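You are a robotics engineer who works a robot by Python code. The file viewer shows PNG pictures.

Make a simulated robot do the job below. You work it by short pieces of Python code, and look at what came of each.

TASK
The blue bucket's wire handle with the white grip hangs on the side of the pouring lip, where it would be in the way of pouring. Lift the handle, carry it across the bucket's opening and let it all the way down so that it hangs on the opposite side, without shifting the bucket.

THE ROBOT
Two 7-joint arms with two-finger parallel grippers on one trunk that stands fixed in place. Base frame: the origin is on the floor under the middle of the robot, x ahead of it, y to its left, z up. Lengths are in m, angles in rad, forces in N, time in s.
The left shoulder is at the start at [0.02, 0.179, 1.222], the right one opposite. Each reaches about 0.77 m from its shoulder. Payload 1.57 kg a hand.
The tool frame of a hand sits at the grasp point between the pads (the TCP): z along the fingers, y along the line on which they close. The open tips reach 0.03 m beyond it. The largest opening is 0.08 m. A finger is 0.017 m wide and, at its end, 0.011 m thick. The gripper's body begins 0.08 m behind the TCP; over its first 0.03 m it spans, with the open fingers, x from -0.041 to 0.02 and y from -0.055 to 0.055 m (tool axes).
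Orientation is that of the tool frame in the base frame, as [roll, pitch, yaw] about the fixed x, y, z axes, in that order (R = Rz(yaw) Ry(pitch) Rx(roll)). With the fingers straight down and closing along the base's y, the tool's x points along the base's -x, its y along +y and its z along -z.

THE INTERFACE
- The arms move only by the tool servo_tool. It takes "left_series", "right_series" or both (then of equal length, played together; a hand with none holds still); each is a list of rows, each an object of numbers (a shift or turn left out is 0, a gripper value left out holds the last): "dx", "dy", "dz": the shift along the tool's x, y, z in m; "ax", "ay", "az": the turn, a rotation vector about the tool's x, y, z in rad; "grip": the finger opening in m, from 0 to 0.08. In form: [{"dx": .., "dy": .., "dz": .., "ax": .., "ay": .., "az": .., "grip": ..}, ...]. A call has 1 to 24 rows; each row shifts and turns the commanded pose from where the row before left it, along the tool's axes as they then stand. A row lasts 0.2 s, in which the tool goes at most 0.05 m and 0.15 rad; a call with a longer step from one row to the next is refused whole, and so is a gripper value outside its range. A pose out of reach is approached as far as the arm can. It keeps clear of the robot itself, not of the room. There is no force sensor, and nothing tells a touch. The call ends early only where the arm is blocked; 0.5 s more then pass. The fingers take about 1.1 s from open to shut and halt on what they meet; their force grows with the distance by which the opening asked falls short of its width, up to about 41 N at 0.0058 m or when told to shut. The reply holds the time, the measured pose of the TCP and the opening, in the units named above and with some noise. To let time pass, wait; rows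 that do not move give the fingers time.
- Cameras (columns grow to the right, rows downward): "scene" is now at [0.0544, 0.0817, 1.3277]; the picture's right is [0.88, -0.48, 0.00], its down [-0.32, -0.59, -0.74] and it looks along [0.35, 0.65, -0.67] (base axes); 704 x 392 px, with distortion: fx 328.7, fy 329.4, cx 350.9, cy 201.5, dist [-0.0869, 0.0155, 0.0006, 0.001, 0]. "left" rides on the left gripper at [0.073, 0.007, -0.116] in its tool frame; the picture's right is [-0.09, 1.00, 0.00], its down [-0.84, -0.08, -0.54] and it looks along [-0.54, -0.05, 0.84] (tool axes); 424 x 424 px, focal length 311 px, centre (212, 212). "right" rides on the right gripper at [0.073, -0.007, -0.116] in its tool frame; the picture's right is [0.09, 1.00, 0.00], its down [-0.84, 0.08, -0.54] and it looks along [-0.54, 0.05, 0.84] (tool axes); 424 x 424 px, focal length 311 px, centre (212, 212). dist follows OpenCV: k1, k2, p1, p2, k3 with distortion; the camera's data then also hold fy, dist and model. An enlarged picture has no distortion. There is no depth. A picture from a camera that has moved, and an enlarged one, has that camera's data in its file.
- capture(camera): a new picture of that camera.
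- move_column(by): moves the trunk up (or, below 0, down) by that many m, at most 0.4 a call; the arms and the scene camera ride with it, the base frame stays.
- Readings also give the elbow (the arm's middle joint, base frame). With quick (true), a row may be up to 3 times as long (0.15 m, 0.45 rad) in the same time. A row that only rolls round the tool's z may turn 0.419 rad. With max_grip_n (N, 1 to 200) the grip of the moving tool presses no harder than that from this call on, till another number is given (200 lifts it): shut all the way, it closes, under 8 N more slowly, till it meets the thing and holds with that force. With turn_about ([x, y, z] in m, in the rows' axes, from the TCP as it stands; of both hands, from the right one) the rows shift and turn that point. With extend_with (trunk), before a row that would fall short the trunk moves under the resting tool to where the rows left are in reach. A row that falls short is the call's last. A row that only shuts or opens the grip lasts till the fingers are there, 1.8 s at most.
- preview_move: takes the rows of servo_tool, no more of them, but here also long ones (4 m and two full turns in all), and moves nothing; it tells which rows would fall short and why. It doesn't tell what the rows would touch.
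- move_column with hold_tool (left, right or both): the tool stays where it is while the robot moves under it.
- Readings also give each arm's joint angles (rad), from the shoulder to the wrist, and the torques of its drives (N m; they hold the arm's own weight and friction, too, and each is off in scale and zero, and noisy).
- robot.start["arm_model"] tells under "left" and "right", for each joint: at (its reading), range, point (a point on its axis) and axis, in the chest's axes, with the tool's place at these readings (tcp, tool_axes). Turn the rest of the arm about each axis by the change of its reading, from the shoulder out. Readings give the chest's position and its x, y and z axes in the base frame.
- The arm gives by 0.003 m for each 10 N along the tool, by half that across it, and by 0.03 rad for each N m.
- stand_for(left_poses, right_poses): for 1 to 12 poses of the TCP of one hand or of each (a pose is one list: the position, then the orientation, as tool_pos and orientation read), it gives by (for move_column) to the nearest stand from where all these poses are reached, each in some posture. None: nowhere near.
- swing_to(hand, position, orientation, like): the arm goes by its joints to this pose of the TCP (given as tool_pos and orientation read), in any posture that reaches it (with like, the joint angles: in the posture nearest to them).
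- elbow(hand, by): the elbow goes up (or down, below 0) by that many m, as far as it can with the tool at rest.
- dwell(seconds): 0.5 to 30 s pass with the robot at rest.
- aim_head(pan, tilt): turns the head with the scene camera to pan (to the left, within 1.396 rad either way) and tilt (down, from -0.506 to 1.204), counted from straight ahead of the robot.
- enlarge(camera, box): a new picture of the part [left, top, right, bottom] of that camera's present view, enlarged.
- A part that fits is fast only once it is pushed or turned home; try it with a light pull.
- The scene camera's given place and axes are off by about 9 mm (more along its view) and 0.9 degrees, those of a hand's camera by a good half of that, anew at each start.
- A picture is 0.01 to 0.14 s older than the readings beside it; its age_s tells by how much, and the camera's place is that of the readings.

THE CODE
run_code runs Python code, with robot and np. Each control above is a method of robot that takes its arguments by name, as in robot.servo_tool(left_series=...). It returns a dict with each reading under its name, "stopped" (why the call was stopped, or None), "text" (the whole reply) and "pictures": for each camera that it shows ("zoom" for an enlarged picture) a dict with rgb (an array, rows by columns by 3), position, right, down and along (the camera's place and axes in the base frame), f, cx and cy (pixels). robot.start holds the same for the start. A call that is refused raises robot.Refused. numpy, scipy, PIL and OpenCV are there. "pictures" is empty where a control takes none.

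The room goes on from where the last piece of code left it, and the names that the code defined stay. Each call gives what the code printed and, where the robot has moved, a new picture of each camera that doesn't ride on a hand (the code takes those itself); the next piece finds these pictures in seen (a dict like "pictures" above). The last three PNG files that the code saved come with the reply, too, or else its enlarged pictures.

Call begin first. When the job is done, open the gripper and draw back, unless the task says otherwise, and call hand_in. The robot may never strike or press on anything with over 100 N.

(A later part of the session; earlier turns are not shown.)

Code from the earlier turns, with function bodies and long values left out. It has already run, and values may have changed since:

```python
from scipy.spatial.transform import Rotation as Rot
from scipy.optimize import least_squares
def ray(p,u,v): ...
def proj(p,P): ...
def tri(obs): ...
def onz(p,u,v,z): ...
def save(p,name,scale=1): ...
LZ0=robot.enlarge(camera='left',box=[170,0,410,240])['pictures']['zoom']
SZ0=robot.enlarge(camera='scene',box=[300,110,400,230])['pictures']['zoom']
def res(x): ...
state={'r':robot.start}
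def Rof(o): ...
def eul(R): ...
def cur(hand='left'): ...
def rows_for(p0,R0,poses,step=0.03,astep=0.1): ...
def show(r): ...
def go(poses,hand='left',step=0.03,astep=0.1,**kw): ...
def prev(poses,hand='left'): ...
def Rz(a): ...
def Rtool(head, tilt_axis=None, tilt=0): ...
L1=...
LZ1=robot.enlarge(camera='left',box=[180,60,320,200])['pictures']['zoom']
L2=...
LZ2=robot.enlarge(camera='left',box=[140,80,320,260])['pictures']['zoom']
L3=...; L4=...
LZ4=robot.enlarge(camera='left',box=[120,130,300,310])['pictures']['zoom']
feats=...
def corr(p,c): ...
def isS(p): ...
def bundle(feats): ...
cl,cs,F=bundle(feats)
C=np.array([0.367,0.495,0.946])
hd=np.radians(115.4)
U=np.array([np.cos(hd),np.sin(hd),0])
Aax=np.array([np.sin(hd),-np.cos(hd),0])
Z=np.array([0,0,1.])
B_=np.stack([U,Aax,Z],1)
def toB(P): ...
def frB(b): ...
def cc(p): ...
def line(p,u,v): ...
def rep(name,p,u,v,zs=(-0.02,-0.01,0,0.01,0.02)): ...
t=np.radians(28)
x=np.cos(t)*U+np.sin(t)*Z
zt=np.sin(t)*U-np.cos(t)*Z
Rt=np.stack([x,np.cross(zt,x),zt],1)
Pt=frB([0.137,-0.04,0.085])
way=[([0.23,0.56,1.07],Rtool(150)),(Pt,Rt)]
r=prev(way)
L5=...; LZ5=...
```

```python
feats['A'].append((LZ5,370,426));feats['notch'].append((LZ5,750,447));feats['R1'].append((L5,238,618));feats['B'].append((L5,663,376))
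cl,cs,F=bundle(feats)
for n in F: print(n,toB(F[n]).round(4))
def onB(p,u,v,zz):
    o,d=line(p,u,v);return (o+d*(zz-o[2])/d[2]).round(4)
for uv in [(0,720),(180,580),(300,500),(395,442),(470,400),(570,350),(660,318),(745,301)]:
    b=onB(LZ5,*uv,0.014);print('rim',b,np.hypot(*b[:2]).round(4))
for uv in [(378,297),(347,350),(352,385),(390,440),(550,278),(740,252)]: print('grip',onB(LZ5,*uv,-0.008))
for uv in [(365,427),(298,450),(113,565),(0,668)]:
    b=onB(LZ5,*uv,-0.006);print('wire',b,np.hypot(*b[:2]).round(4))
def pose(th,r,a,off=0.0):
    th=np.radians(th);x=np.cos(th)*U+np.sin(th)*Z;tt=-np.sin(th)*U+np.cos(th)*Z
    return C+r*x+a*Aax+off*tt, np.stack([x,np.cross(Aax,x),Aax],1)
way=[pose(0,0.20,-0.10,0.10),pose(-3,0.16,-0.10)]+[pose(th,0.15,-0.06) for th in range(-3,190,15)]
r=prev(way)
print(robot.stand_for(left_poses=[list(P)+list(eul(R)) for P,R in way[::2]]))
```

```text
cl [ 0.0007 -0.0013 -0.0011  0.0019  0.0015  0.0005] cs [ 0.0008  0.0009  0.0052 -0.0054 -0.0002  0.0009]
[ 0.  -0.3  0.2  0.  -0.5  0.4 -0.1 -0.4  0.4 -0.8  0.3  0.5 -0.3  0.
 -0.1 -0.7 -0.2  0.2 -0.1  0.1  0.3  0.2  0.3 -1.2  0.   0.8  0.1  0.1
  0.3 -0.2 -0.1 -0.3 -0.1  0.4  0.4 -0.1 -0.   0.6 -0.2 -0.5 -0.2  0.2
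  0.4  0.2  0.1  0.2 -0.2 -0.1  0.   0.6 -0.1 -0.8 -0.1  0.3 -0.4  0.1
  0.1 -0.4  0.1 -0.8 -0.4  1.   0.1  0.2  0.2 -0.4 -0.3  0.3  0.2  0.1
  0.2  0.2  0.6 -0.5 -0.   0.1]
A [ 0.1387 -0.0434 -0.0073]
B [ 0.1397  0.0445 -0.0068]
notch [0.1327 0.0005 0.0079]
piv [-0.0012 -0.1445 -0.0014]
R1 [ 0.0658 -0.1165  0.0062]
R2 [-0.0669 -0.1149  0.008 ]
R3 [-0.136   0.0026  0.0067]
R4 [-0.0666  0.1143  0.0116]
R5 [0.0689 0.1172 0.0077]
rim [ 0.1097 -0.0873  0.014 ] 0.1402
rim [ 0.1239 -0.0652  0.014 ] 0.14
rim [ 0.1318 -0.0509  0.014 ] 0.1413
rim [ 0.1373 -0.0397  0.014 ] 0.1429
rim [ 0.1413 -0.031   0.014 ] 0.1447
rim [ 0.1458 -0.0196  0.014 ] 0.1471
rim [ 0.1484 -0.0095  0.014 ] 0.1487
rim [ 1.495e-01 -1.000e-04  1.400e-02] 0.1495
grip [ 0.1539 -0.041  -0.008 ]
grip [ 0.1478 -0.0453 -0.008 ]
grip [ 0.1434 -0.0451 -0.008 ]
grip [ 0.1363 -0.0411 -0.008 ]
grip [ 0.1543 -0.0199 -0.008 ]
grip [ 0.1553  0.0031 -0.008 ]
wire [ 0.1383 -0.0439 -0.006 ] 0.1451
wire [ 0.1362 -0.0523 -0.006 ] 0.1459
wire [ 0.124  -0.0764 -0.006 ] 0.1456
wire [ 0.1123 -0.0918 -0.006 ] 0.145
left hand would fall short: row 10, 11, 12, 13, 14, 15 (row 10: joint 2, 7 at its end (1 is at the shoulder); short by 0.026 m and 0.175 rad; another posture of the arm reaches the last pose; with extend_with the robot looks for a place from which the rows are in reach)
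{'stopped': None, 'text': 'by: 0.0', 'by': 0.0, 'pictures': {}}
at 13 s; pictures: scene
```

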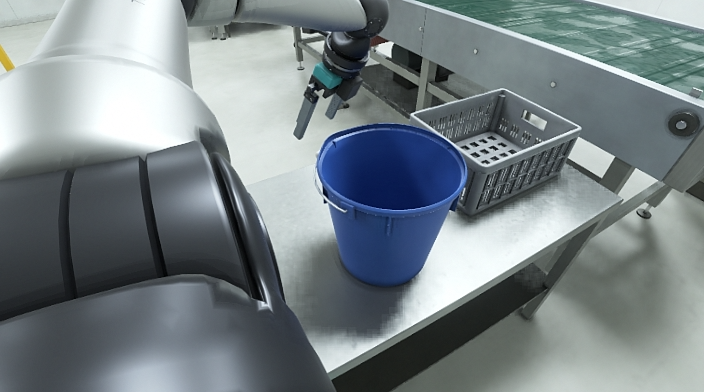

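```python
AM=robot.start['arm_model']['left']
at=np.array(AM['at']);pts=np.array(AM['point']);axs=np.array(AM['axis']);rng=np.array(AM['range'])
axs=axs/np.linalg.norm(axs,axis=1)[:,None]
def fk(q,cz=1.2214):
    R=np.eye(3);t=np.zeros(3);J=[]
    for i in range(7):
        J.append(R@pts[i]+t+[0,0,cz])
        Ri=Rot.from_rotvec(axs[i]*(q[i]-at[i])).as_matrix()
        t=t+R@(pts[i]-Ri@pts[i]);R=R@Ri
    return R@np.array(AM['tcp'])+t+[0,0,cz],R@np.array(AM['tool_axes']).T,np.array(J)
q=np.array(state['r']['left_joint angles']);print(fk(q)[0],eul(fk(q)[1]))
def ik(P,Q,q0,cz=1.2214,w=0.003):
    def res(q):
        p,R,J=fk(q,cz)
        return np.r_[p-P,0.2*Rot.from_matrix(R.T@Q).as_rotvec(),w*(q-q0)]
    f=least_squares(res,np.clip(q0,rng[:,0]+0.06,rng[:,1]-0.06),bounds=(rng[:,0]+0.05,rng[:,1]-0.05))
    return f.x,np.linalg.norm(f.fun[:6])
rs=np.random.RandomState(0)
for th in [-3,90,183]:
    P,Q=pose(th,0.15,-0.06);sol=[]
    for k in range(25):
        qq,e=ik(P,Q,rs.uniform(rng[:,0],rng[:,1]),w=0.0005)
        if e<0.001: sol.append(qq)
    print('th',th)
    for qq in sorted(sol,key=lambda s:(np.sign(s[5]),s[1])): print(qq.round(2),fk(qq)[2][3].round(2))
```

```text
[0.27304282 0.60127925 1.03081974] [ 3.13927073 -0.47883468  2.00770145]
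th -3
[-0.03  0.14  1.41  1.55  1.55 -0.96 -2.95] [0.02 0.25 0.94]
[-0.05  0.14  1.39  1.55  1.56 -0.95 -2.95] [0.01 0.25 0.94]
[-0.05  0.14  1.39  1.55  1.57 -0.94 -2.95] [0.01 0.25 0.94]
[-0.55  0.36  0.91  1.55  2.44 -0.42  2.95] [-0.1   0.3   0.99]
[-0.6   0.4   0.87  1.55  2.61 -0.38  2.83] [-0.11  0.31  1.  ]
[-0.64  0.43  0.83  1.55  2.8  -0.36  2.68] [-0.12  0.32  1.  ]
[ 0.96  0.47  2.35  1.55  0.44 -1.89  2.75] [0.21 0.33 1.06]
[-1.1   0.94  0.42  1.55 -1.79 -0.74  1.53] [-0.11  0.42  1.13]
[-1.1   0.94  0.42  1.55 -1.79 -0.74  1.53] [-0.11  0.42  1.13]
[ 2.35  1.52  2.45  1.55 -1.09 -1.46  1.64] [0.03 0.47 1.2 ]
[ 2.58  1.53  2.24  1.55 -1.11 -1.45  1.63] [0.03 0.47 1.2 ]
[ 0.18  1.6  -1.61  1.55 -1.13 -1.42  1.62] [0.02 0.47 1.2 ]
[-0.09  1.6  -1.35  1.55 -1.12 -1.43  1.62] [0.02 0.47 1.2 ]
[ 2.28  2.49 -2.52  1.55 -2.43 -0.42  1.87] [-0.13  0.37  1.06]
[-0.6   0.4   0.87  1.55 -0.52  0.38 -0.32] [-0.11  0.31  1.  ]
[ 0.89  0.42  2.3   1.55 -2.6   1.85 -0.31] [0.21 0.32 1.05]
[-0.79  0.58  0.69  1.55  0.42  0.37 -1.06] [-0.13  0.35  1.04]
[-0.86  0.65  0.63  1.55  0.71  0.42 -1.27] [-0.13  0.37  1.06]
[-0.9   0.7   0.59  1.55  0.86  0.47 -1.37] [-0.13  0.38  1.07]
[ 2.92  1.54  1.92  1.55  2.02  1.43 -1.52] [0.03 0.47 1.2 ]
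[ 0.47  1.6  -1.89  1.55  2.    1.41 -1.53] [0.02 0.47 1.2 ]
[ 2.3   2.52 -2.5   1.55  0.63  0.4  -1.21] [-0.13  0.36  1.05]
th 90
[ 0.87 -0.22  1.7   2.4   0.71 -1.67  1.88] [0.24 0.14 1.03]
[ 0.88 -0.22  1.7   2.4   0.71 -1.67  1.88] [0.24 0.14 1.03]
[ 0.3  -0.18  1.3   2.4   0.84 -1.24  2.3 ] [0.11 0.16 0.95]
[-0.09 -0.01  1.06  2.4   0.81 -0.91  2.65] [0.01 0.2  0.93]
[-0.32  0.14  0.93  2.4   0.69 -0.7   2.95] [-0.06  0.24  0.95]
[-0.56  0.33  0.84  2.4   0.4  -0.53 -2.85] [-0.11  0.29  0.98]
[-0.67  0.42  0.82  2.4   0.2  -0.49 -2.58] [-0.12  0.32  1.01]
[ 2.2   0.55  2.35  2.4  -0.44 -1.96  0.23] [0.22 0.35 1.35]
[ 2.2   0.55  2.35  2.4  -0.44 -1.96  0.23] [0.22 0.35 1.35]
[-1.1   0.76  0.82  2.4  -0.56 -0.6  -1.54] [-0.15  0.4   1.12]
[ 0.54  2.01 -1.47  2.4  -0.84 -1.24 -0.65] [-0.03  0.45  1.31]
[ 1.79  2.23 -2.24  2.4  -0.73 -0.74 -1.22] [-0.13  0.42  1.17]
[ 0.59 -0.22  1.5   2.4  -2.34  1.46 -1.05] [0.18 0.14 0.98]
[ 1.3  -0.1   1.98  2.4  -2.67  1.93 -1.66] [0.3  0.18 1.13]
[-0.6   0.36  0.83  2.4  -2.81  0.51  0.38] [-0.11  0.3   0.99]
[-1.1   0.76  0.82  2.4   2.59  0.6   1.61] [-0.15  0.4   1.12]
[2.92 0.99 2.16 2.4  2.37 1.55 2.78] [0.07 0.44 1.35]
[ 0.74  2.01 -1.6   2.4   2.29  1.18  2.43] [-0.05  0.46  1.29]
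[ 0.83  2.01 -1.67  2.4   2.29  1.15  2.4 ] [-0.05  0.45  1.29]
[ 0.86  2.01 -1.69  2.4   2.29  1.14  2.39] [-0.06  0.45  1.28]
th 183
[-0.29 -0.35  0.52  2.07  1.04 -0.18  0.33] [-0.04  0.09  0.95]
[-0.29 -0.35  0.52  2.07  1.04 -0.18  0.34] [-0.04  0.09  0.95]
[-0.37 -0.18  0.37  2.07 -0.38 -0.09  1.87] [-0.06  0.14  0.94]
[-0.45  0.08  0.18  2.07 -1.22 -0.33  2.88] [-0.08  0.21  0.95]
[-0.46  0.15  0.13  2.07 -1.25 -0.41  2.95] [-0.08  0.23  0.95]
[-0.36  0.82 -0.39  2.07 -1.15 -1.09 -2.95] [-0.03  0.38  1.02]
[-0.36  0.82 -0.39  2.07 -1.15 -1.09 -2.95] [-0.03  0.38  1.02]
[ 0.27  1.15 -1.26  2.07 -0.95 -1.53 -2.7 ] [0.07 0.43 1.09]
[ 0.52  1.17 -1.55  2.07 -0.9  -1.62 -2.63] [0.09 0.44 1.1 ]
[-0.34 -0.27  0.44  2.07 -2.53  0.1  -2.32] [-0.05  0.11  0.94]
[-0.41 -0.08  0.29  2.07  2.13  0.17 -0.57] [-0.07  0.16  0.94]
[-0.43 -0.    0.24  2.07  1.98  0.25 -0.38] [-0.08  0.19  0.95]
[-0.44  0.04  0.21  2.07  1.94  0.29 -0.31] [-0.08  0.2   0.95]
[-0.42  0.7  -0.27  2.07  1.95  0.97  0.13] [-0.05  0.36  1.  ]
[ 0.08  1.12 -1.03  2.07  2.15  1.45  0.39] [0.05 0.43 1.07]
at 13 s; pictures: none, as the robot has not moved
```

```python
go([([0.22,0.56,1.13],Rtool(140))])
r=robot.move_column(by=0.06);state['r']=r;show(r)
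cz=r['chest position'][2]
q0=np.array(r['left_joint angles'])
Ps,Qs=pose(0,0.19,-0.12,0.22)
qs,e=ik(Ps,Qs,np.array([0.18,1.6,-1.3,1.55,-1.13,-1.42,1.62]),cz);print(qs.round(2),e,Ps)
for s in np.linspace(0,1,9):
    p,R,J=fk(q0+(qs-q0)*s,cz);print(p.round(3),R[:,2].round(2),J[3].round(2),J[5].round(2))
qq=qs
for P,Q in [pose(0,0.19,-0.12,0.1),pose(-3,0.16,-0.10)]+[pose(th,0.15,-0.06) for th in range(-3,190,15)]:
    qq,e=ik(P,Q,qq,cz);print(qq.round(2),round(e,4),fk(qq,cz)[2][3].round(2))
```

```text
stopped None t 14.8 pos [0.2194, 0.5597, 1.1298] ori [3.138, 0.001, 2.446] w 0.08 
 q [0.567, 2.058, -0.674, 1.525, 1.977, -1.541, -1.035] tau [1.43, 10.24, 6.56, -2.12, 0.09, -0.12, -0.02] elbow [-0.0254, 0.4453, 1.3369] chest [-0.0004, 0.0003, 1.2228]
stopped None t 16.1 pos [0.2196, 0.5595, 1.1893] ori [3.139, 0.0, 2.441] w 0.08 
 q [0.55, 2.065, -0.668, 1.524, 1.99, -1.534, -1.042] tau [1.49, 11.09, 6.66, -2.21, 0.11, -0.15, 0.01] elbow [-0.0253, 0.4461, 1.3964] chest [0.0002, 0.001, 1.2811]
[ 0.06  2.16 -1.71  1.93 -1.2  -1.54  1.81] 3.998460578005114e-05 [0.17710209 0.61516149 1.166     ]
[0.22  0.558 1.189] [ 0.  0. -1.] [-0.03  0.44  1.4 ] [0.22 0.56 1.4 ]
[0.154 0.631 1.164] [-0.31  0.33 -0.89] [-0.02  0.44  1.4 ] [0.22 0.56 1.35]
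[0.1   0.692 1.177] [-0.5   0.62 -0.6 ] [-0.02  0.44  1.4 ] [0.21 0.56 1.3 ]
[0.076 0.735 1.213] [-0.52  0.82 -0.23] [-0.01  0.44  1.4 ] [0.18 0.56 1.26]
[0.084 0.756 1.249] [-0.34  0.94  0.11] [-0.01  0.44  1.41] [0.15 0.56 1.23]
[0.115 0.754 1.265] [-0.01  0.95  0.32] [-0.    0.44  1.41] [0.12 0.56 1.2 ]
[0.152 0.728 1.253] [0.36 0.86 0.36] [-0.    0.44  1.41] [0.08 0.55 1.18]
[0.178 0.681 1.216] [0.69 0.68 0.24] [0.   0.44 1.42] [0.03 0.54 1.17]
[0.177 0.615 1.166] [0.9  0.43 0.  ] [0.01 0.44 1.42] [-0.01  0.53  1.17]
[ 0.07  1.76 -1.73  1.66 -1.15 -1.61  1.7 ] 0.0 [0.01 0.47 1.31]
[ 0.1   1.4  -1.7   1.34 -1.11 -1.57  1.69] 0.0 [0.02 0.46 1.2 ]
[ 0.18  1.39 -1.65  1.29 -1.12 -1.44  1.67] 0.0 [0.03 0.46 1.2 ]
[ 0.2   1.53 -1.64  1.48 -1.13 -1.43  1.36] 0.0 [0.03 0.47 1.24]
[ 0.21  1.66 -1.61  1.66 -1.13 -1.41  1.02] 0.0 [0.02 0.47 1.28]
[ 0.22  1.77 -1.56  1.84 -1.1  -1.4   0.68] 0.0 [0.01 0.47 1.31]
[ 0.22  1.84 -1.5   2.   -1.06 -1.38  0.31] 0.0 [0.01 0.47 1.33]
[ 0.22  1.87 -1.42  2.14 -1.   -1.39 -0.08] 0.0 [0.01 0.47 1.34]
[ 0.22  1.84 -1.35  2.24 -0.93 -1.41 -0.5 ] 0.0 [0.02 0.47 1.33]
[ 0.23  1.75 -1.28  2.3  -0.88 -1.44 -0.92] 0.0 [0.02 0.47 1.31]
[ 0.25  1.61 -1.24  2.31 -0.86 -1.48 -1.34] 0.0 [0.03 0.47 1.27]
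[ 0.28  1.45 -1.25  2.27 -0.87 -1.52 -1.72] 0.0 [0.05 0.46 1.22]
[ 0.31  1.3  -1.29  2.18 -0.91 -1.54 -2.03] 0.0 [0.06 0.45 1.18]
[ 0.32  1.17 -1.34  2.05 -0.95 -1.55 -2.28] 0.0 [0.07 0.44 1.15]
[ 0.33  1.07 -1.4   1.9  -0.98 -1.55 -2.48] 0.0 [0.08 0.42 1.13]
at 16 s; pictures: scene
```

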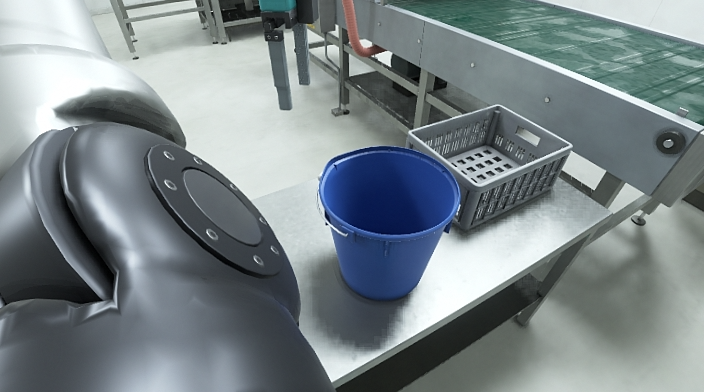

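```python
r=robot.swing_to(hand='left',position=list(map(float,Ps)),orientation=list(map(float,eul(Qs))),like=list(map(float,qs)));state['r']=r;show(r)
way=[pose(0,0.19,-0.12,0.1),pose(-3,0.16,-0.10)]+[pose(th,0.15,-0.06) for th in range(-3,190,12)]
prev(way)
L6=robot.capture(camera='left')['pictures']['left'];save(L6,'b.png',2)
```

```text
stopped None t 21.4 pos [0.1776, 0.6149, 1.1659] ori [1.573, -0.003, 2.011] w 0.08 
 q [0.086, 2.166, -1.717, 1.925, -1.215, -1.518, 1.806] tau [-0.89, 12.25, 1.69, -2.39, 0.22, -0.82, 0.05] elbow [0.0038, 0.4382, 1.4171] chest [0.0001, 0.001, 1.2814]
every row is in reach
at 21 s; pictures: scene, b.png
```

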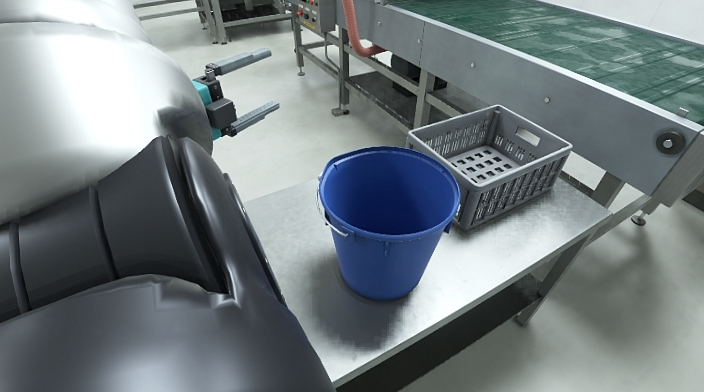

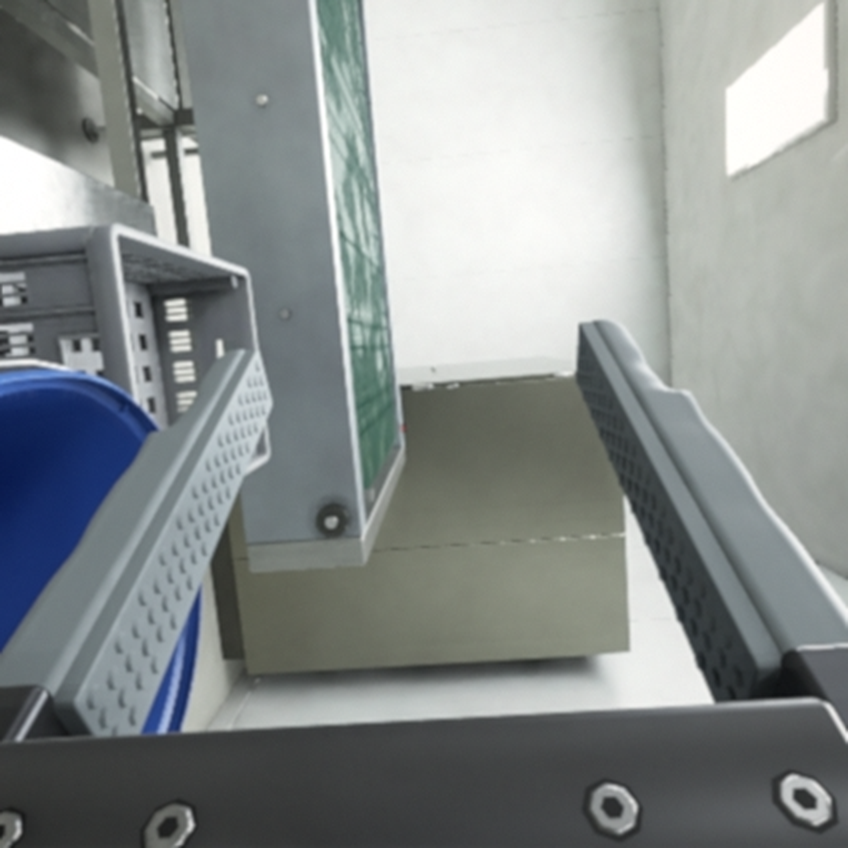

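```python
def grip(w,**kw):
    r=robot.servo_tool(left_series=[{'grip':w}],**kw);state['r']=r;show(r);return r
def where():
    p,R=cur();b=toB(p)
    print('B',b.round(4),'r',np.hypot(b[0],b[2]).round(4),'th',np.degrees(np.arctan2(b[2],b[0])).round(1),'x',(R[:,0]@B_).round(3),'z',(R[:,2]@B_).round(3))
grip(0.036)
go([pose(0,0.19,-0.12,0.1),pose(-3,0.175,-0.10)]);where()
L7=robot.capture(camera='left')['pictures']['left'];save(L7,'b.png',2)
LZ7=robot.enlarge(camera='left',box=[130,90,290,250])['pictures']['zoom'];save(LZ7,'a.png',2)
```

```text
stopped None t 22.4 pos [0.1776, 0.6149, 1.1661] ori [1.573, -0.003, 2.011] w 0.0363 
 q [0.086, 2.166, -1.717, 1.925, -1.215, -1.518, 1.806] tau [-0.4, 12.05, 1.57, -2.12, 0.28, -0.89, 0.03] elbow [0.0038, 0.4382, 1.4171] chest [0.0, 0.0009, 1.2814]
stopped None t 24.6 pos [0.2031, 0.6103, 0.937] ori [1.568, 0.055, 2.013] w 0.0363 
 q [0.12, 1.384, -1.747, 1.271, -1.091, -1.567, 1.752] tau [0.08, 12.97, 1.57, -1.34, 0.27, -0.83, -0.05] elbow [0.0258, 0.4601, 1.1977] chest [0.0, 0.0009, 1.2814]
B [ 0.1745 -0.0986 -0.009 ] r 0.1747 th -3.0 x [ 0.998  0.001 -0.055] z [-0.001  1.     0.003]
at 25 s; pictures: scene, b.png, a.png
```

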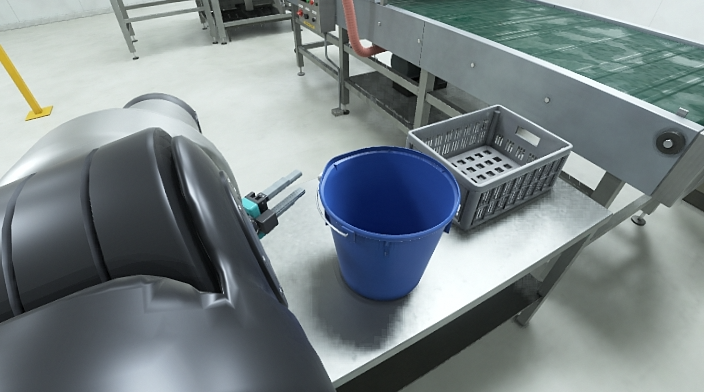

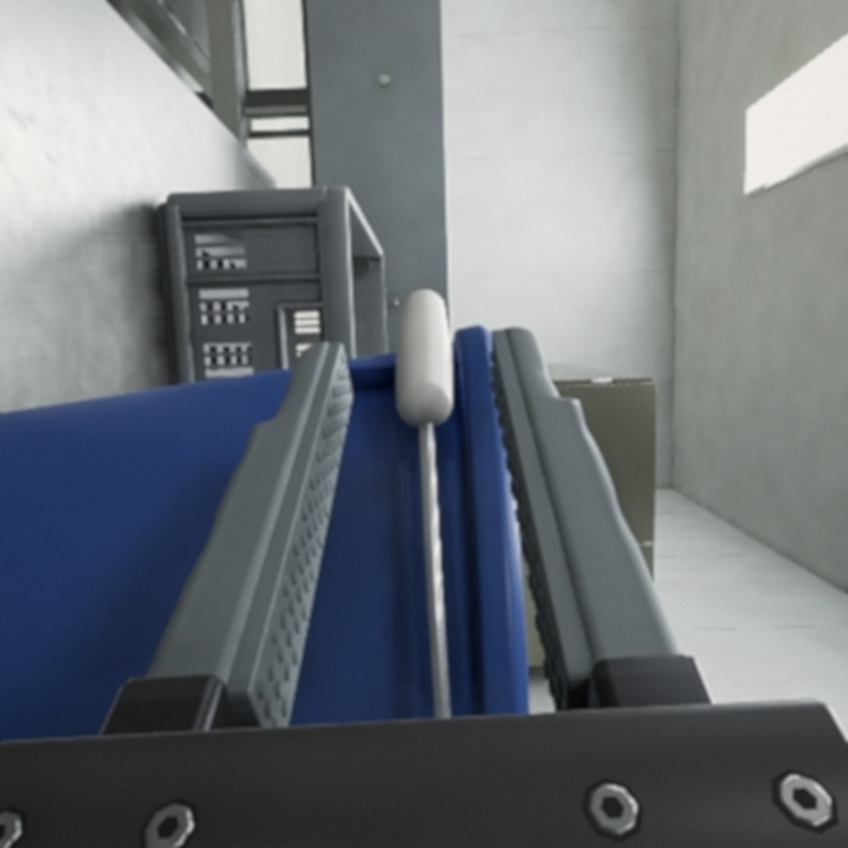

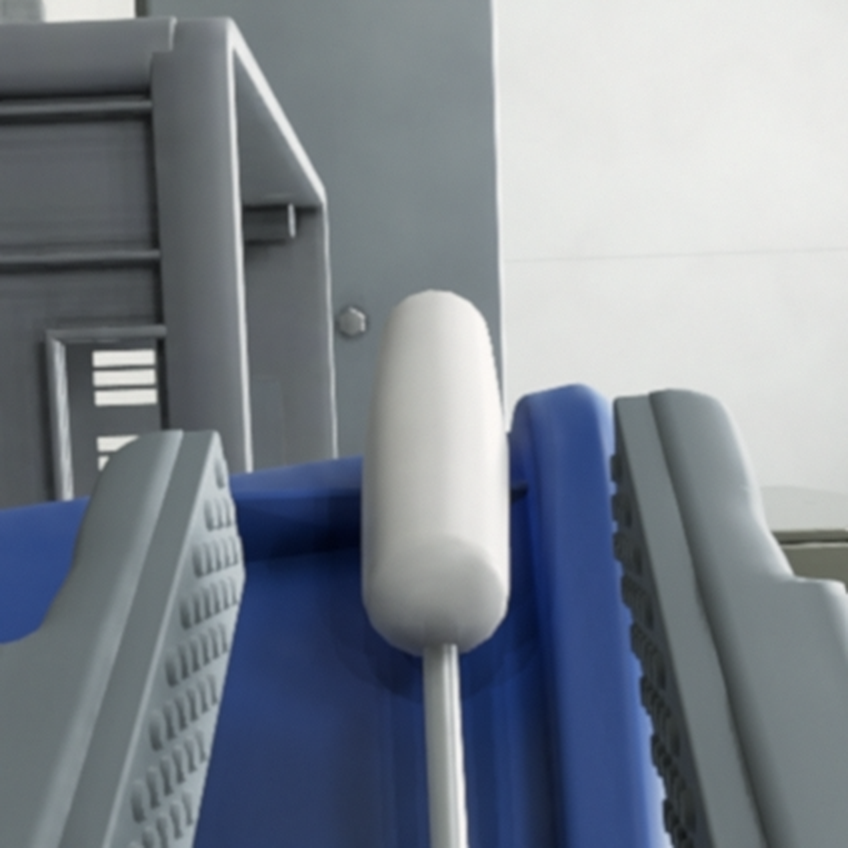

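```python
feats['A'].append((LZ7,440,645))
cl,cs,F=bundle(feats)
for n in ['A','B','piv','notch']: print(n,toB(F[n]).round(4))
p,R=cur();w=state['r']['left_width']
for sy in (-1,1):
    for sx in (1,-1):
        T=p+R@np.array([sx*0.0085,sy*w/2,0.03])
        print(sy,sx,(proj(cc(LZ7),T)[0]*2).round(0),(proj(LZ7,T)[0]*2).round(0))
for name,uv in [('gl',(363,580)),('gr',(508,580)),('rimtop',(612,450)),('rimbot',(540,600)),('lip',(575,385))]:
    o,d=line(LZ7,*uv);print(name,[(o+d*(uu-o[0])/d[0]).round(4) for uu in (0.14,0.145,0.15)])
```

```text
cl [ 0.0011 -0.0013 -0.0011  0.0022  0.0008  0.001 ] cs [ 0.0007  0.0009  0.0052 -0.0054 -0.0002  0.0011]
[ 0.1 -0.5  0.2 -0.3 -0.6  0.4 -0.1 -0.5  0.2  0.4  0.4 -0.7  0.3  0.5
 -0.3  0.  -0.1 -0.7 -0.2  0.1 -0.2  0.2  0.3  0.2  0.3 -1.1  0.   0.8
  0.   0.1  0.3 -0.2 -0.1 -0.2 -0.1  0.4  0.4 -0.2 -0.1  0.6 -0.2 -0.5
 -0.2  0.2  0.4  0.2  0.   0.2 -0.2 -0.1  0.   0.7 -0.1 -0.8 -0.1  0.3
 -0.4  0.1  0.1 -0.4  0.1 -0.9 -0.4  1.   0.2  0.3  0.4 -0.4 -0.3  0.4
  0.1  0.2  0.1  0.2  0.6 -0.5 -0.   0.1]
A [ 0.1387 -0.0431 -0.0079]
B [ 0.1396  0.0447 -0.0067]
piv [-0.001  -0.1444 -0.0015]
notch [0.1327 0.0007 0.0079]
-1 1 [226. 423.] [238. 404.]
-1 -1 [253. 573.] [264. 556.]
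1 1 [598. 391.] [612. 372.]
1 -1 [605. 544.] [618. 527.]
gl [array([ 0.14  , -0.0279, -0.0181]), array([ 0.145 , -0.0365, -0.0175]), array([ 0.15  , -0.0451, -0.0169])]
gr [array([ 0.14  , -0.0293,  0.001 ]), array([ 0.145 , -0.0378,  0.0007]), array([ 0.15  , -0.0463,  0.0004])]
rimtop [array([0.14  , 0.0081, 0.0181]), array([ 0.145 , -0.0021,  0.017 ]), array([ 0.15  , -0.0123,  0.016 ])]
rimbot [array([ 0.14  , -0.0346,  0.0048]), array([ 0.145 , -0.0429,  0.0044]), array([ 0.15  , -0.0512,  0.004 ])]
lip [array([0.14  , 0.0325, 0.0143]), array([0.145 , 0.0212, 0.0135]), array([0.15  , 0.0099, 0.0126])]
at 25 s; pictures: none, as the robot has not moved
```

```python
def look(box=[130,110,290,270],sbox=[280,130,480,310]):
    global Lz,Sz
    Lz=robot.enlarge(camera='left',box=box)['pictures']['zoom'];save(Lz,'a.png',2)
    Sz=robot.enlarge(camera='scene',box=sbox)['pictures']['zoom'];save(Sz,'s.png',2)
Sref=robot.enlarge(camera='scene',box=[280,130,480,310])['pictures']['zoom']
grip(0.030)
go([pose(-3.3,0.157,-0.085),pose(-3.3,0.156,-0.066)],step=0.008);where()
look(sbox=[285,155,365,215])
```

```text
stopped None t 25.2 pos [0.2029, 0.6101, 0.9371] ori [1.569, 0.055, 2.015] w 0.0305 
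 q [0.12, 1.386, -1.747, 1.274, -1.089, -1.566, 1.751] tau [0.39, 12.29, 1.57, -1.44, 0.19, -0.88, 0.0] elbow [0.0253, 0.4611, 1.2016] chest [0.0, 0.0009, 1.2814]
stopped None t 26.7 pos [0.2402, 0.6078, 0.9356] ori [1.568, 0.055, 2.015] w 0.0305 
 q [0.19, 1.381, -1.698, 1.276, -1.108, -1.466, 1.693] tau [1.17, 11.91, 2.01, -1.61, 0.08, -0.84, 0.05] elbow [0.0314, 0.4586, 1.2013] chest [0.0001, 0.001, 1.2814]
B [ 0.1563 -0.0662 -0.0104] r 0.1566 th -3.8 x [ 0.998 -0.001 -0.055] z [0.001 1.    0.003]
at 27 s; pictures: scene, a.png, s.png
```

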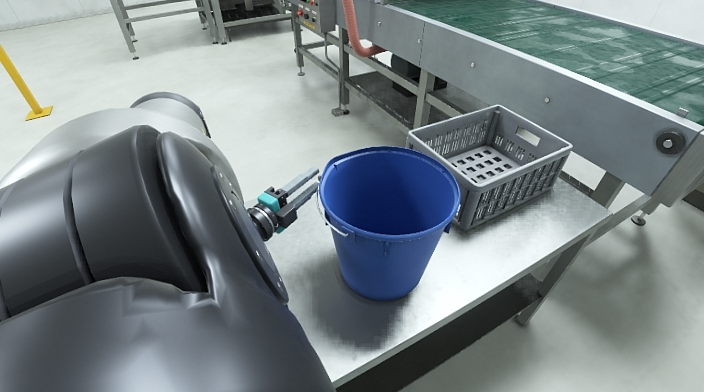

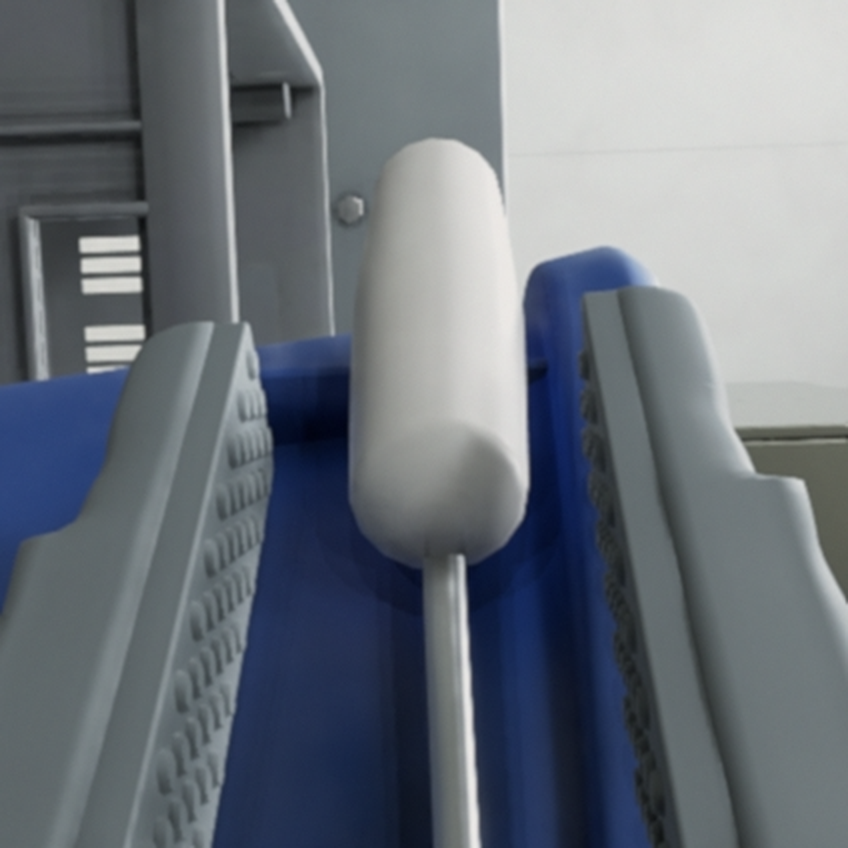

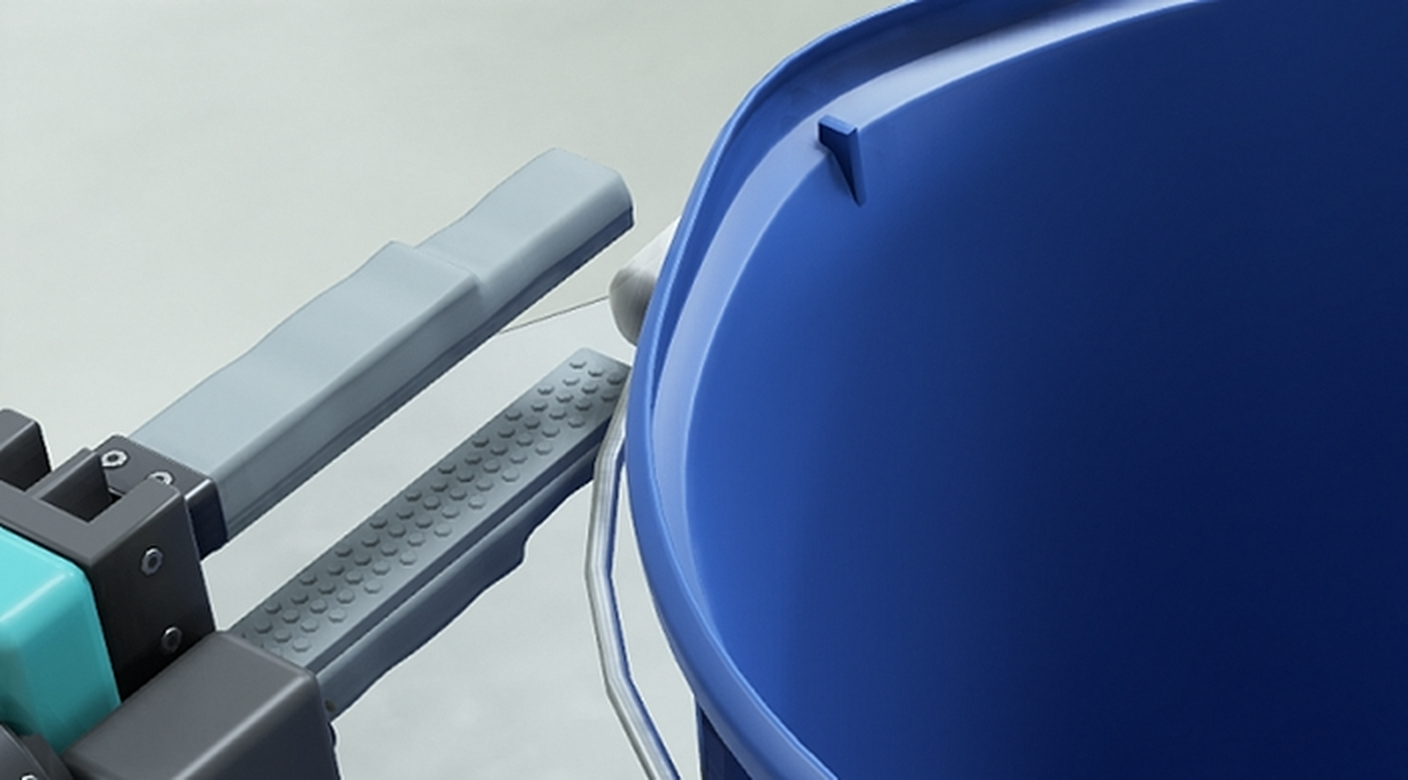

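```python
def T2(l,s):
    X,e=tri([(cc(Lz),l[0]/2,l[1]/2),(cc(Sz),s[0]/2,s[1]/2)]);return toB(X).round(4),e
print('lower outer corner',T2((248,323),(583,349)))
print('lower inner corner',T2((273,470),(632,367)))
print('upper inner corner',T2((588,440),(634,224)))
print('grip end',T2((440,490),(630,300)))
print('notch pred',proj(cc(Sz),F['notch'])*2)
for uv in [(608,295),(660,235)]:
    print('grip sil',onB(Sz,*uv,-0.004))
for uv in [(730,125),(690,195),(660,270),(636,350)]:
    print('rim sil',onB(Sz,*uv,0.015))
```

```text
lower outer corner (array([ 0.1643, -0.0393, -0.027 ]), [array([ 0.9, -0.9]), array([0.2, 0.8])])
lower inner corner (array([ 0.1505, -0.0419, -0.0245]), [array([ 6.5, -5.6]), array([0.9, 5. ])])
upper inner corner (array([ 0.1501, -0.039 ,  0.0059]), [array([ 1.7, -1.5]), array([0.4, 1.4])])
grip end (array([ 0.1483, -0.0432, -0.0081]), [array([ 6.4, -5.6]), array([1.2, 4.9])])
notch pred [[863.73568847 139.36013487]]
grip sil [ 0.1506 -0.0464 -0.004 ]
grip sil [ 0.1541 -0.0286 -0.004 ]
rim sil [ 0.1472 -0.0169  0.015 ]
rim sil [ 0.1402 -0.0359  0.015 ]
rim sil [ 0.1313 -0.0541  0.015 ]
rim sil [ 0.1213 -0.0721  0.015 ]
at 27 s; pictures: none, as the robot has not moved
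```

```python
go([pose(-3.3,0.1512,-0.063)],step=0.003);where()
grip(0.0215,max_grip_n=3);where()
look(sbox=[285,155,365,215])
```

```text
stopped None t 27.5 pos [0.2444, 0.6045, 0.9391] ori [1.569, 0.055, 2.015] w 0.0305 
 q [0.199, 1.389, -1.691, 1.299, -1.11, -1.456, 1.674] tau [1.44, 12.4, 2.44, -1.36, 0.07, -0.84, 0.0] elbow [0.0306, 0.461, 1.2033] chest [0.0001, 0.0009, 1.2814]
B [ 0.1515 -0.0638 -0.0069] r 0.1517 th -2.6 x [ 0.998 -0.001 -0.055] z [0.001 1.    0.002]
stopped None t 28.5 pos [0.2445, 0.6042, 0.9391] ori [1.577, 0.062, 2.017] w 0.0204 
 q [0.201, 1.396, -1.689, 1.307, -1.11, -1.449, 1.676] tau [1.49, 11.98, 2.57, -1.2, 0.15, -0.93, -0.02] elbow [0.0335, 0.4621, 1.2043] chest [0.0, 0.0009, 1.2814]
B [ 0.1512 -0.0638 -0.0069] r 0.1513 th -2.6 x [ 0.998 -0.003 -0.062] z [ 0.003  1.    -0.006]
at 29 s; pictures: scene, a.png, s.png
```

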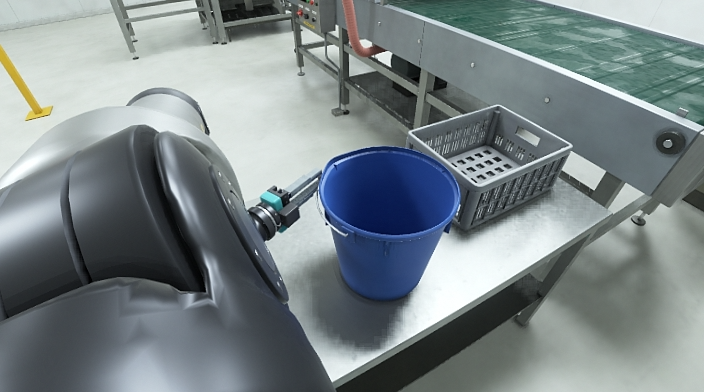

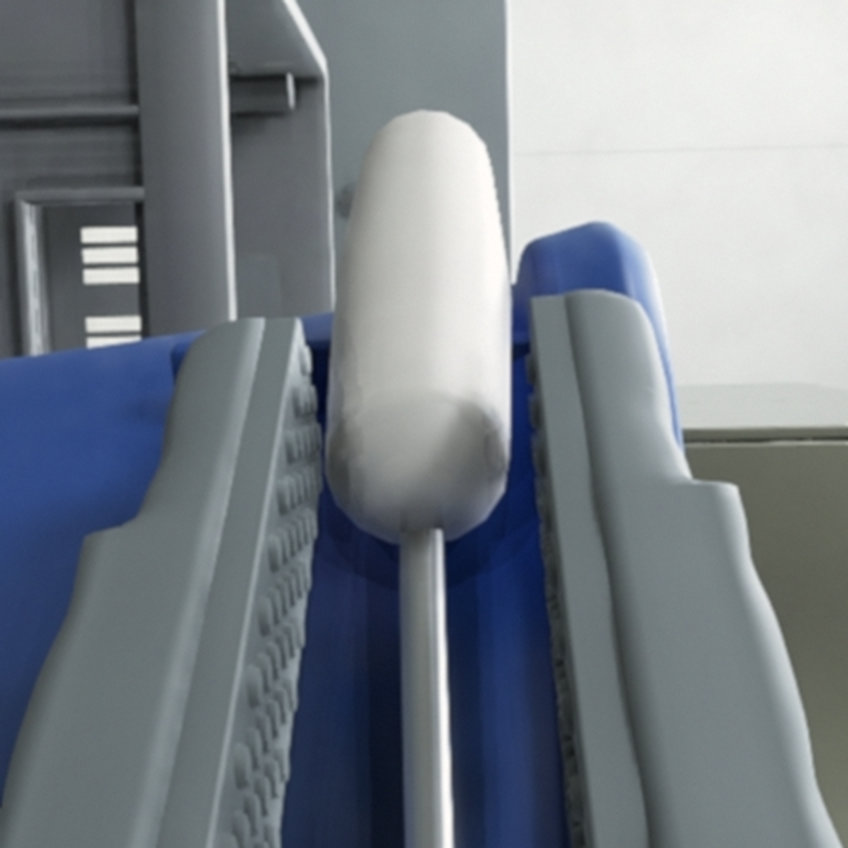

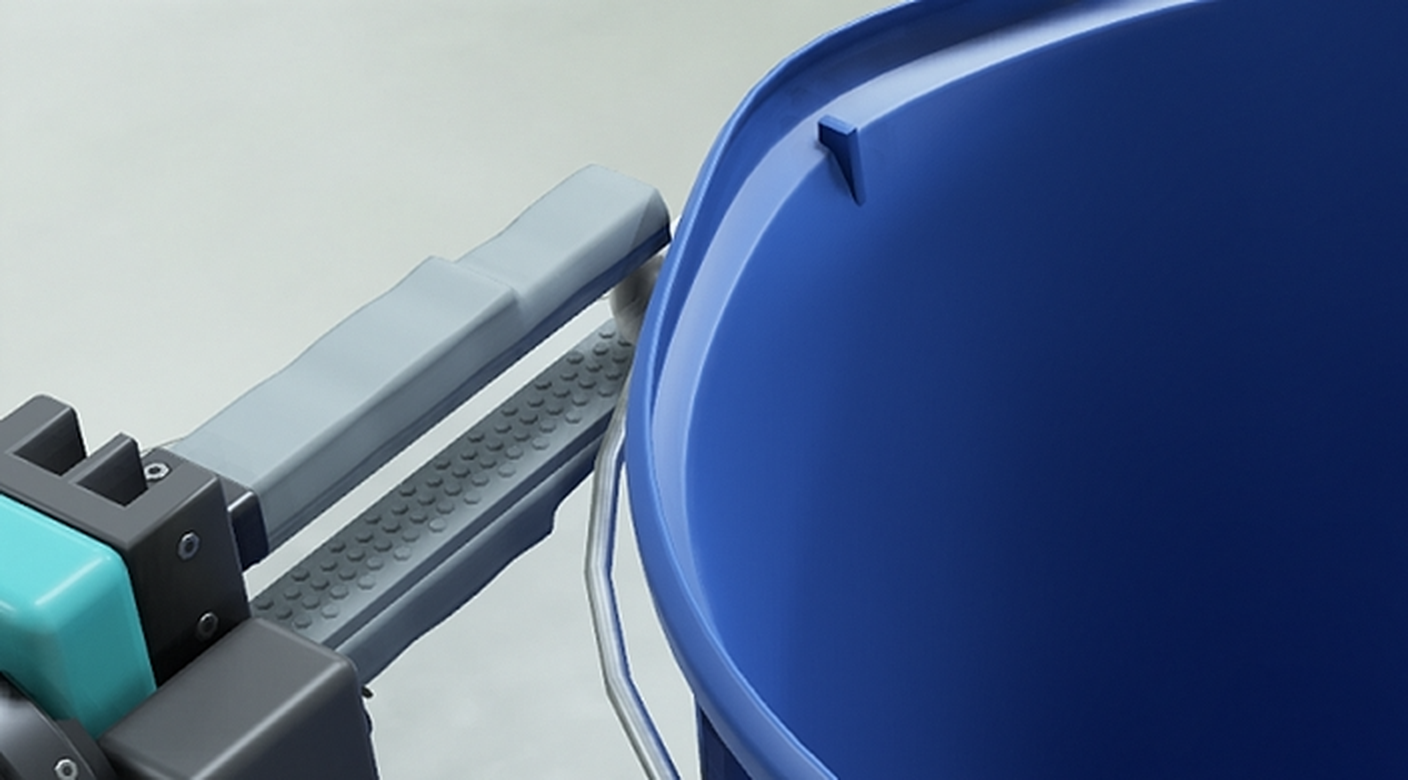

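```python
go([pose(1.5,0.1515,-0.0635)],step=0.002);where()
look(sbox=[285,155,365,215])
```

```text
stopped None t 30.7 pos [0.2453, 0.6033, 0.9485] ori [1.565, -0.027, 2.012] w 0.0244 
 q [0.202, 1.424, -1.686, 1.339, -1.119, -1.459, 1.587] tau [1.5, 12.86, 2.45, -1.6, 0.11, -1.04, 0.05] elbow [0.0302, 0.4635, 1.213] chest [0.0, 0.0009, 1.2814]
B [ 0.15   -0.0635  0.0025] r 0.1501 th 1.0 x [1.    0.002 0.027] z [-0.002  1.     0.006]
at 31 s; pictures: scene, a.png, s.png
```

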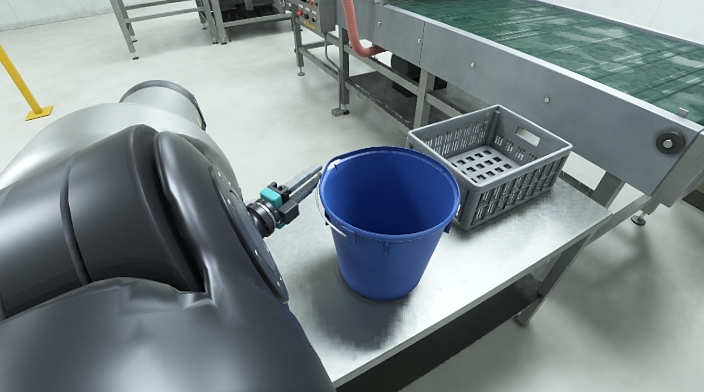

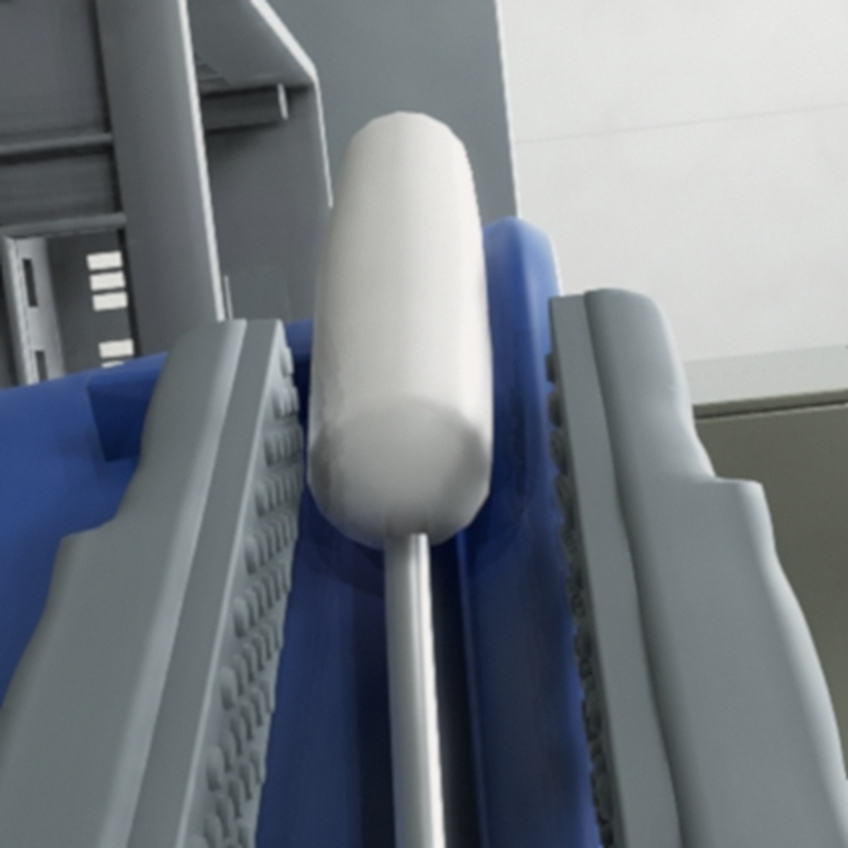

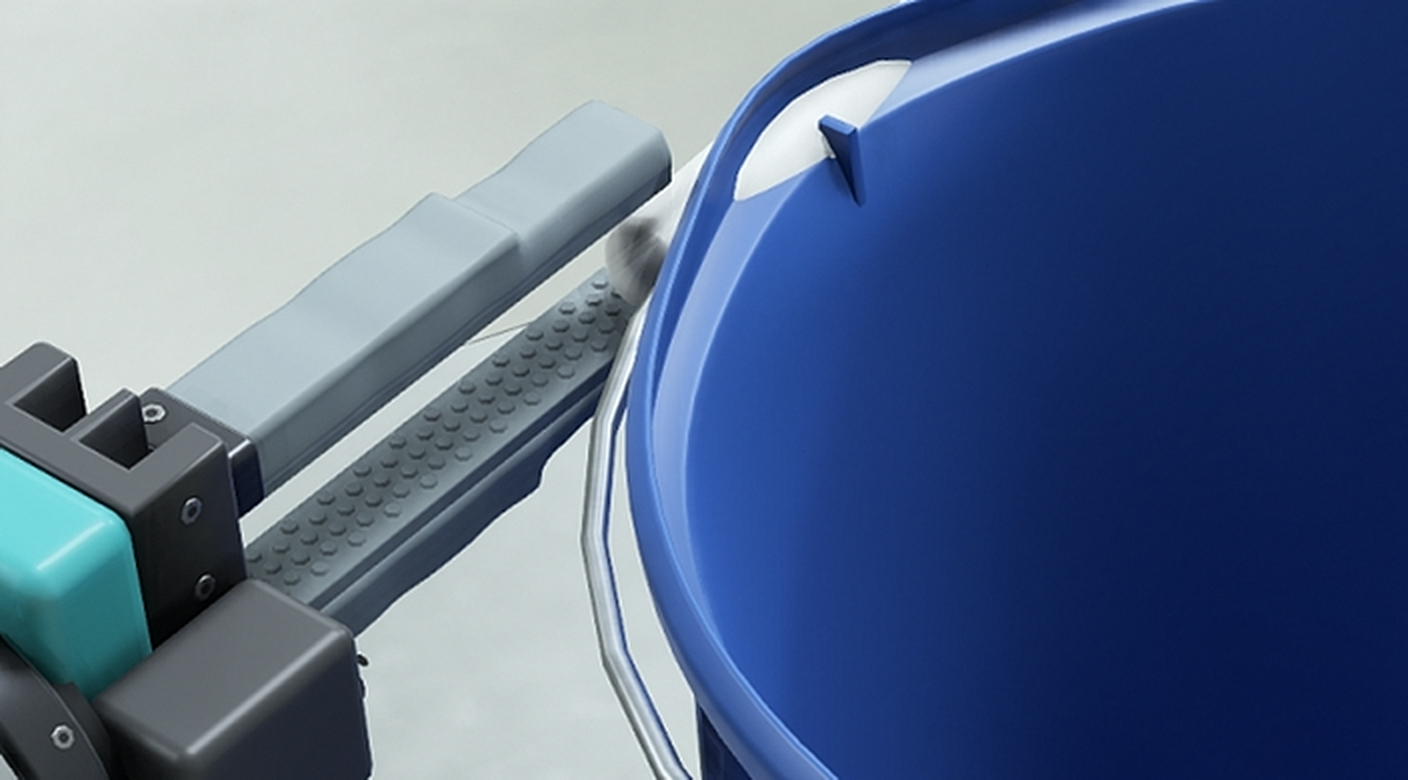

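```python
go([pose(th,0.1515,-0.0635) for th in (4,7,10,13,16,20)],step=0.005);where()
look(sbox=[285,140,365,200])
```

```text
stopped None t 33.6 pos [0.2488, 0.5969, 0.9979] ori [1.573, -0.35, 2.019] w 0.0213 
 q [0.227, 1.611, -1.655, 1.583, -1.126, -1.429, 1.183] tau [1.62, 12.4, 3.1, -1.03, -0.07, -1.03, 0.01] elbow [0.0206, 0.4701, 1.2646] chest [0.0, 0.001, 1.2814]
B [ 0.1427 -0.0631  0.0519] r 0.1519 th 20.0 x [ 0.939 -0.005  0.343] z [ 0.006  1.    -0.002]
at 34 s; pictures: scene, a.png, s.png
```

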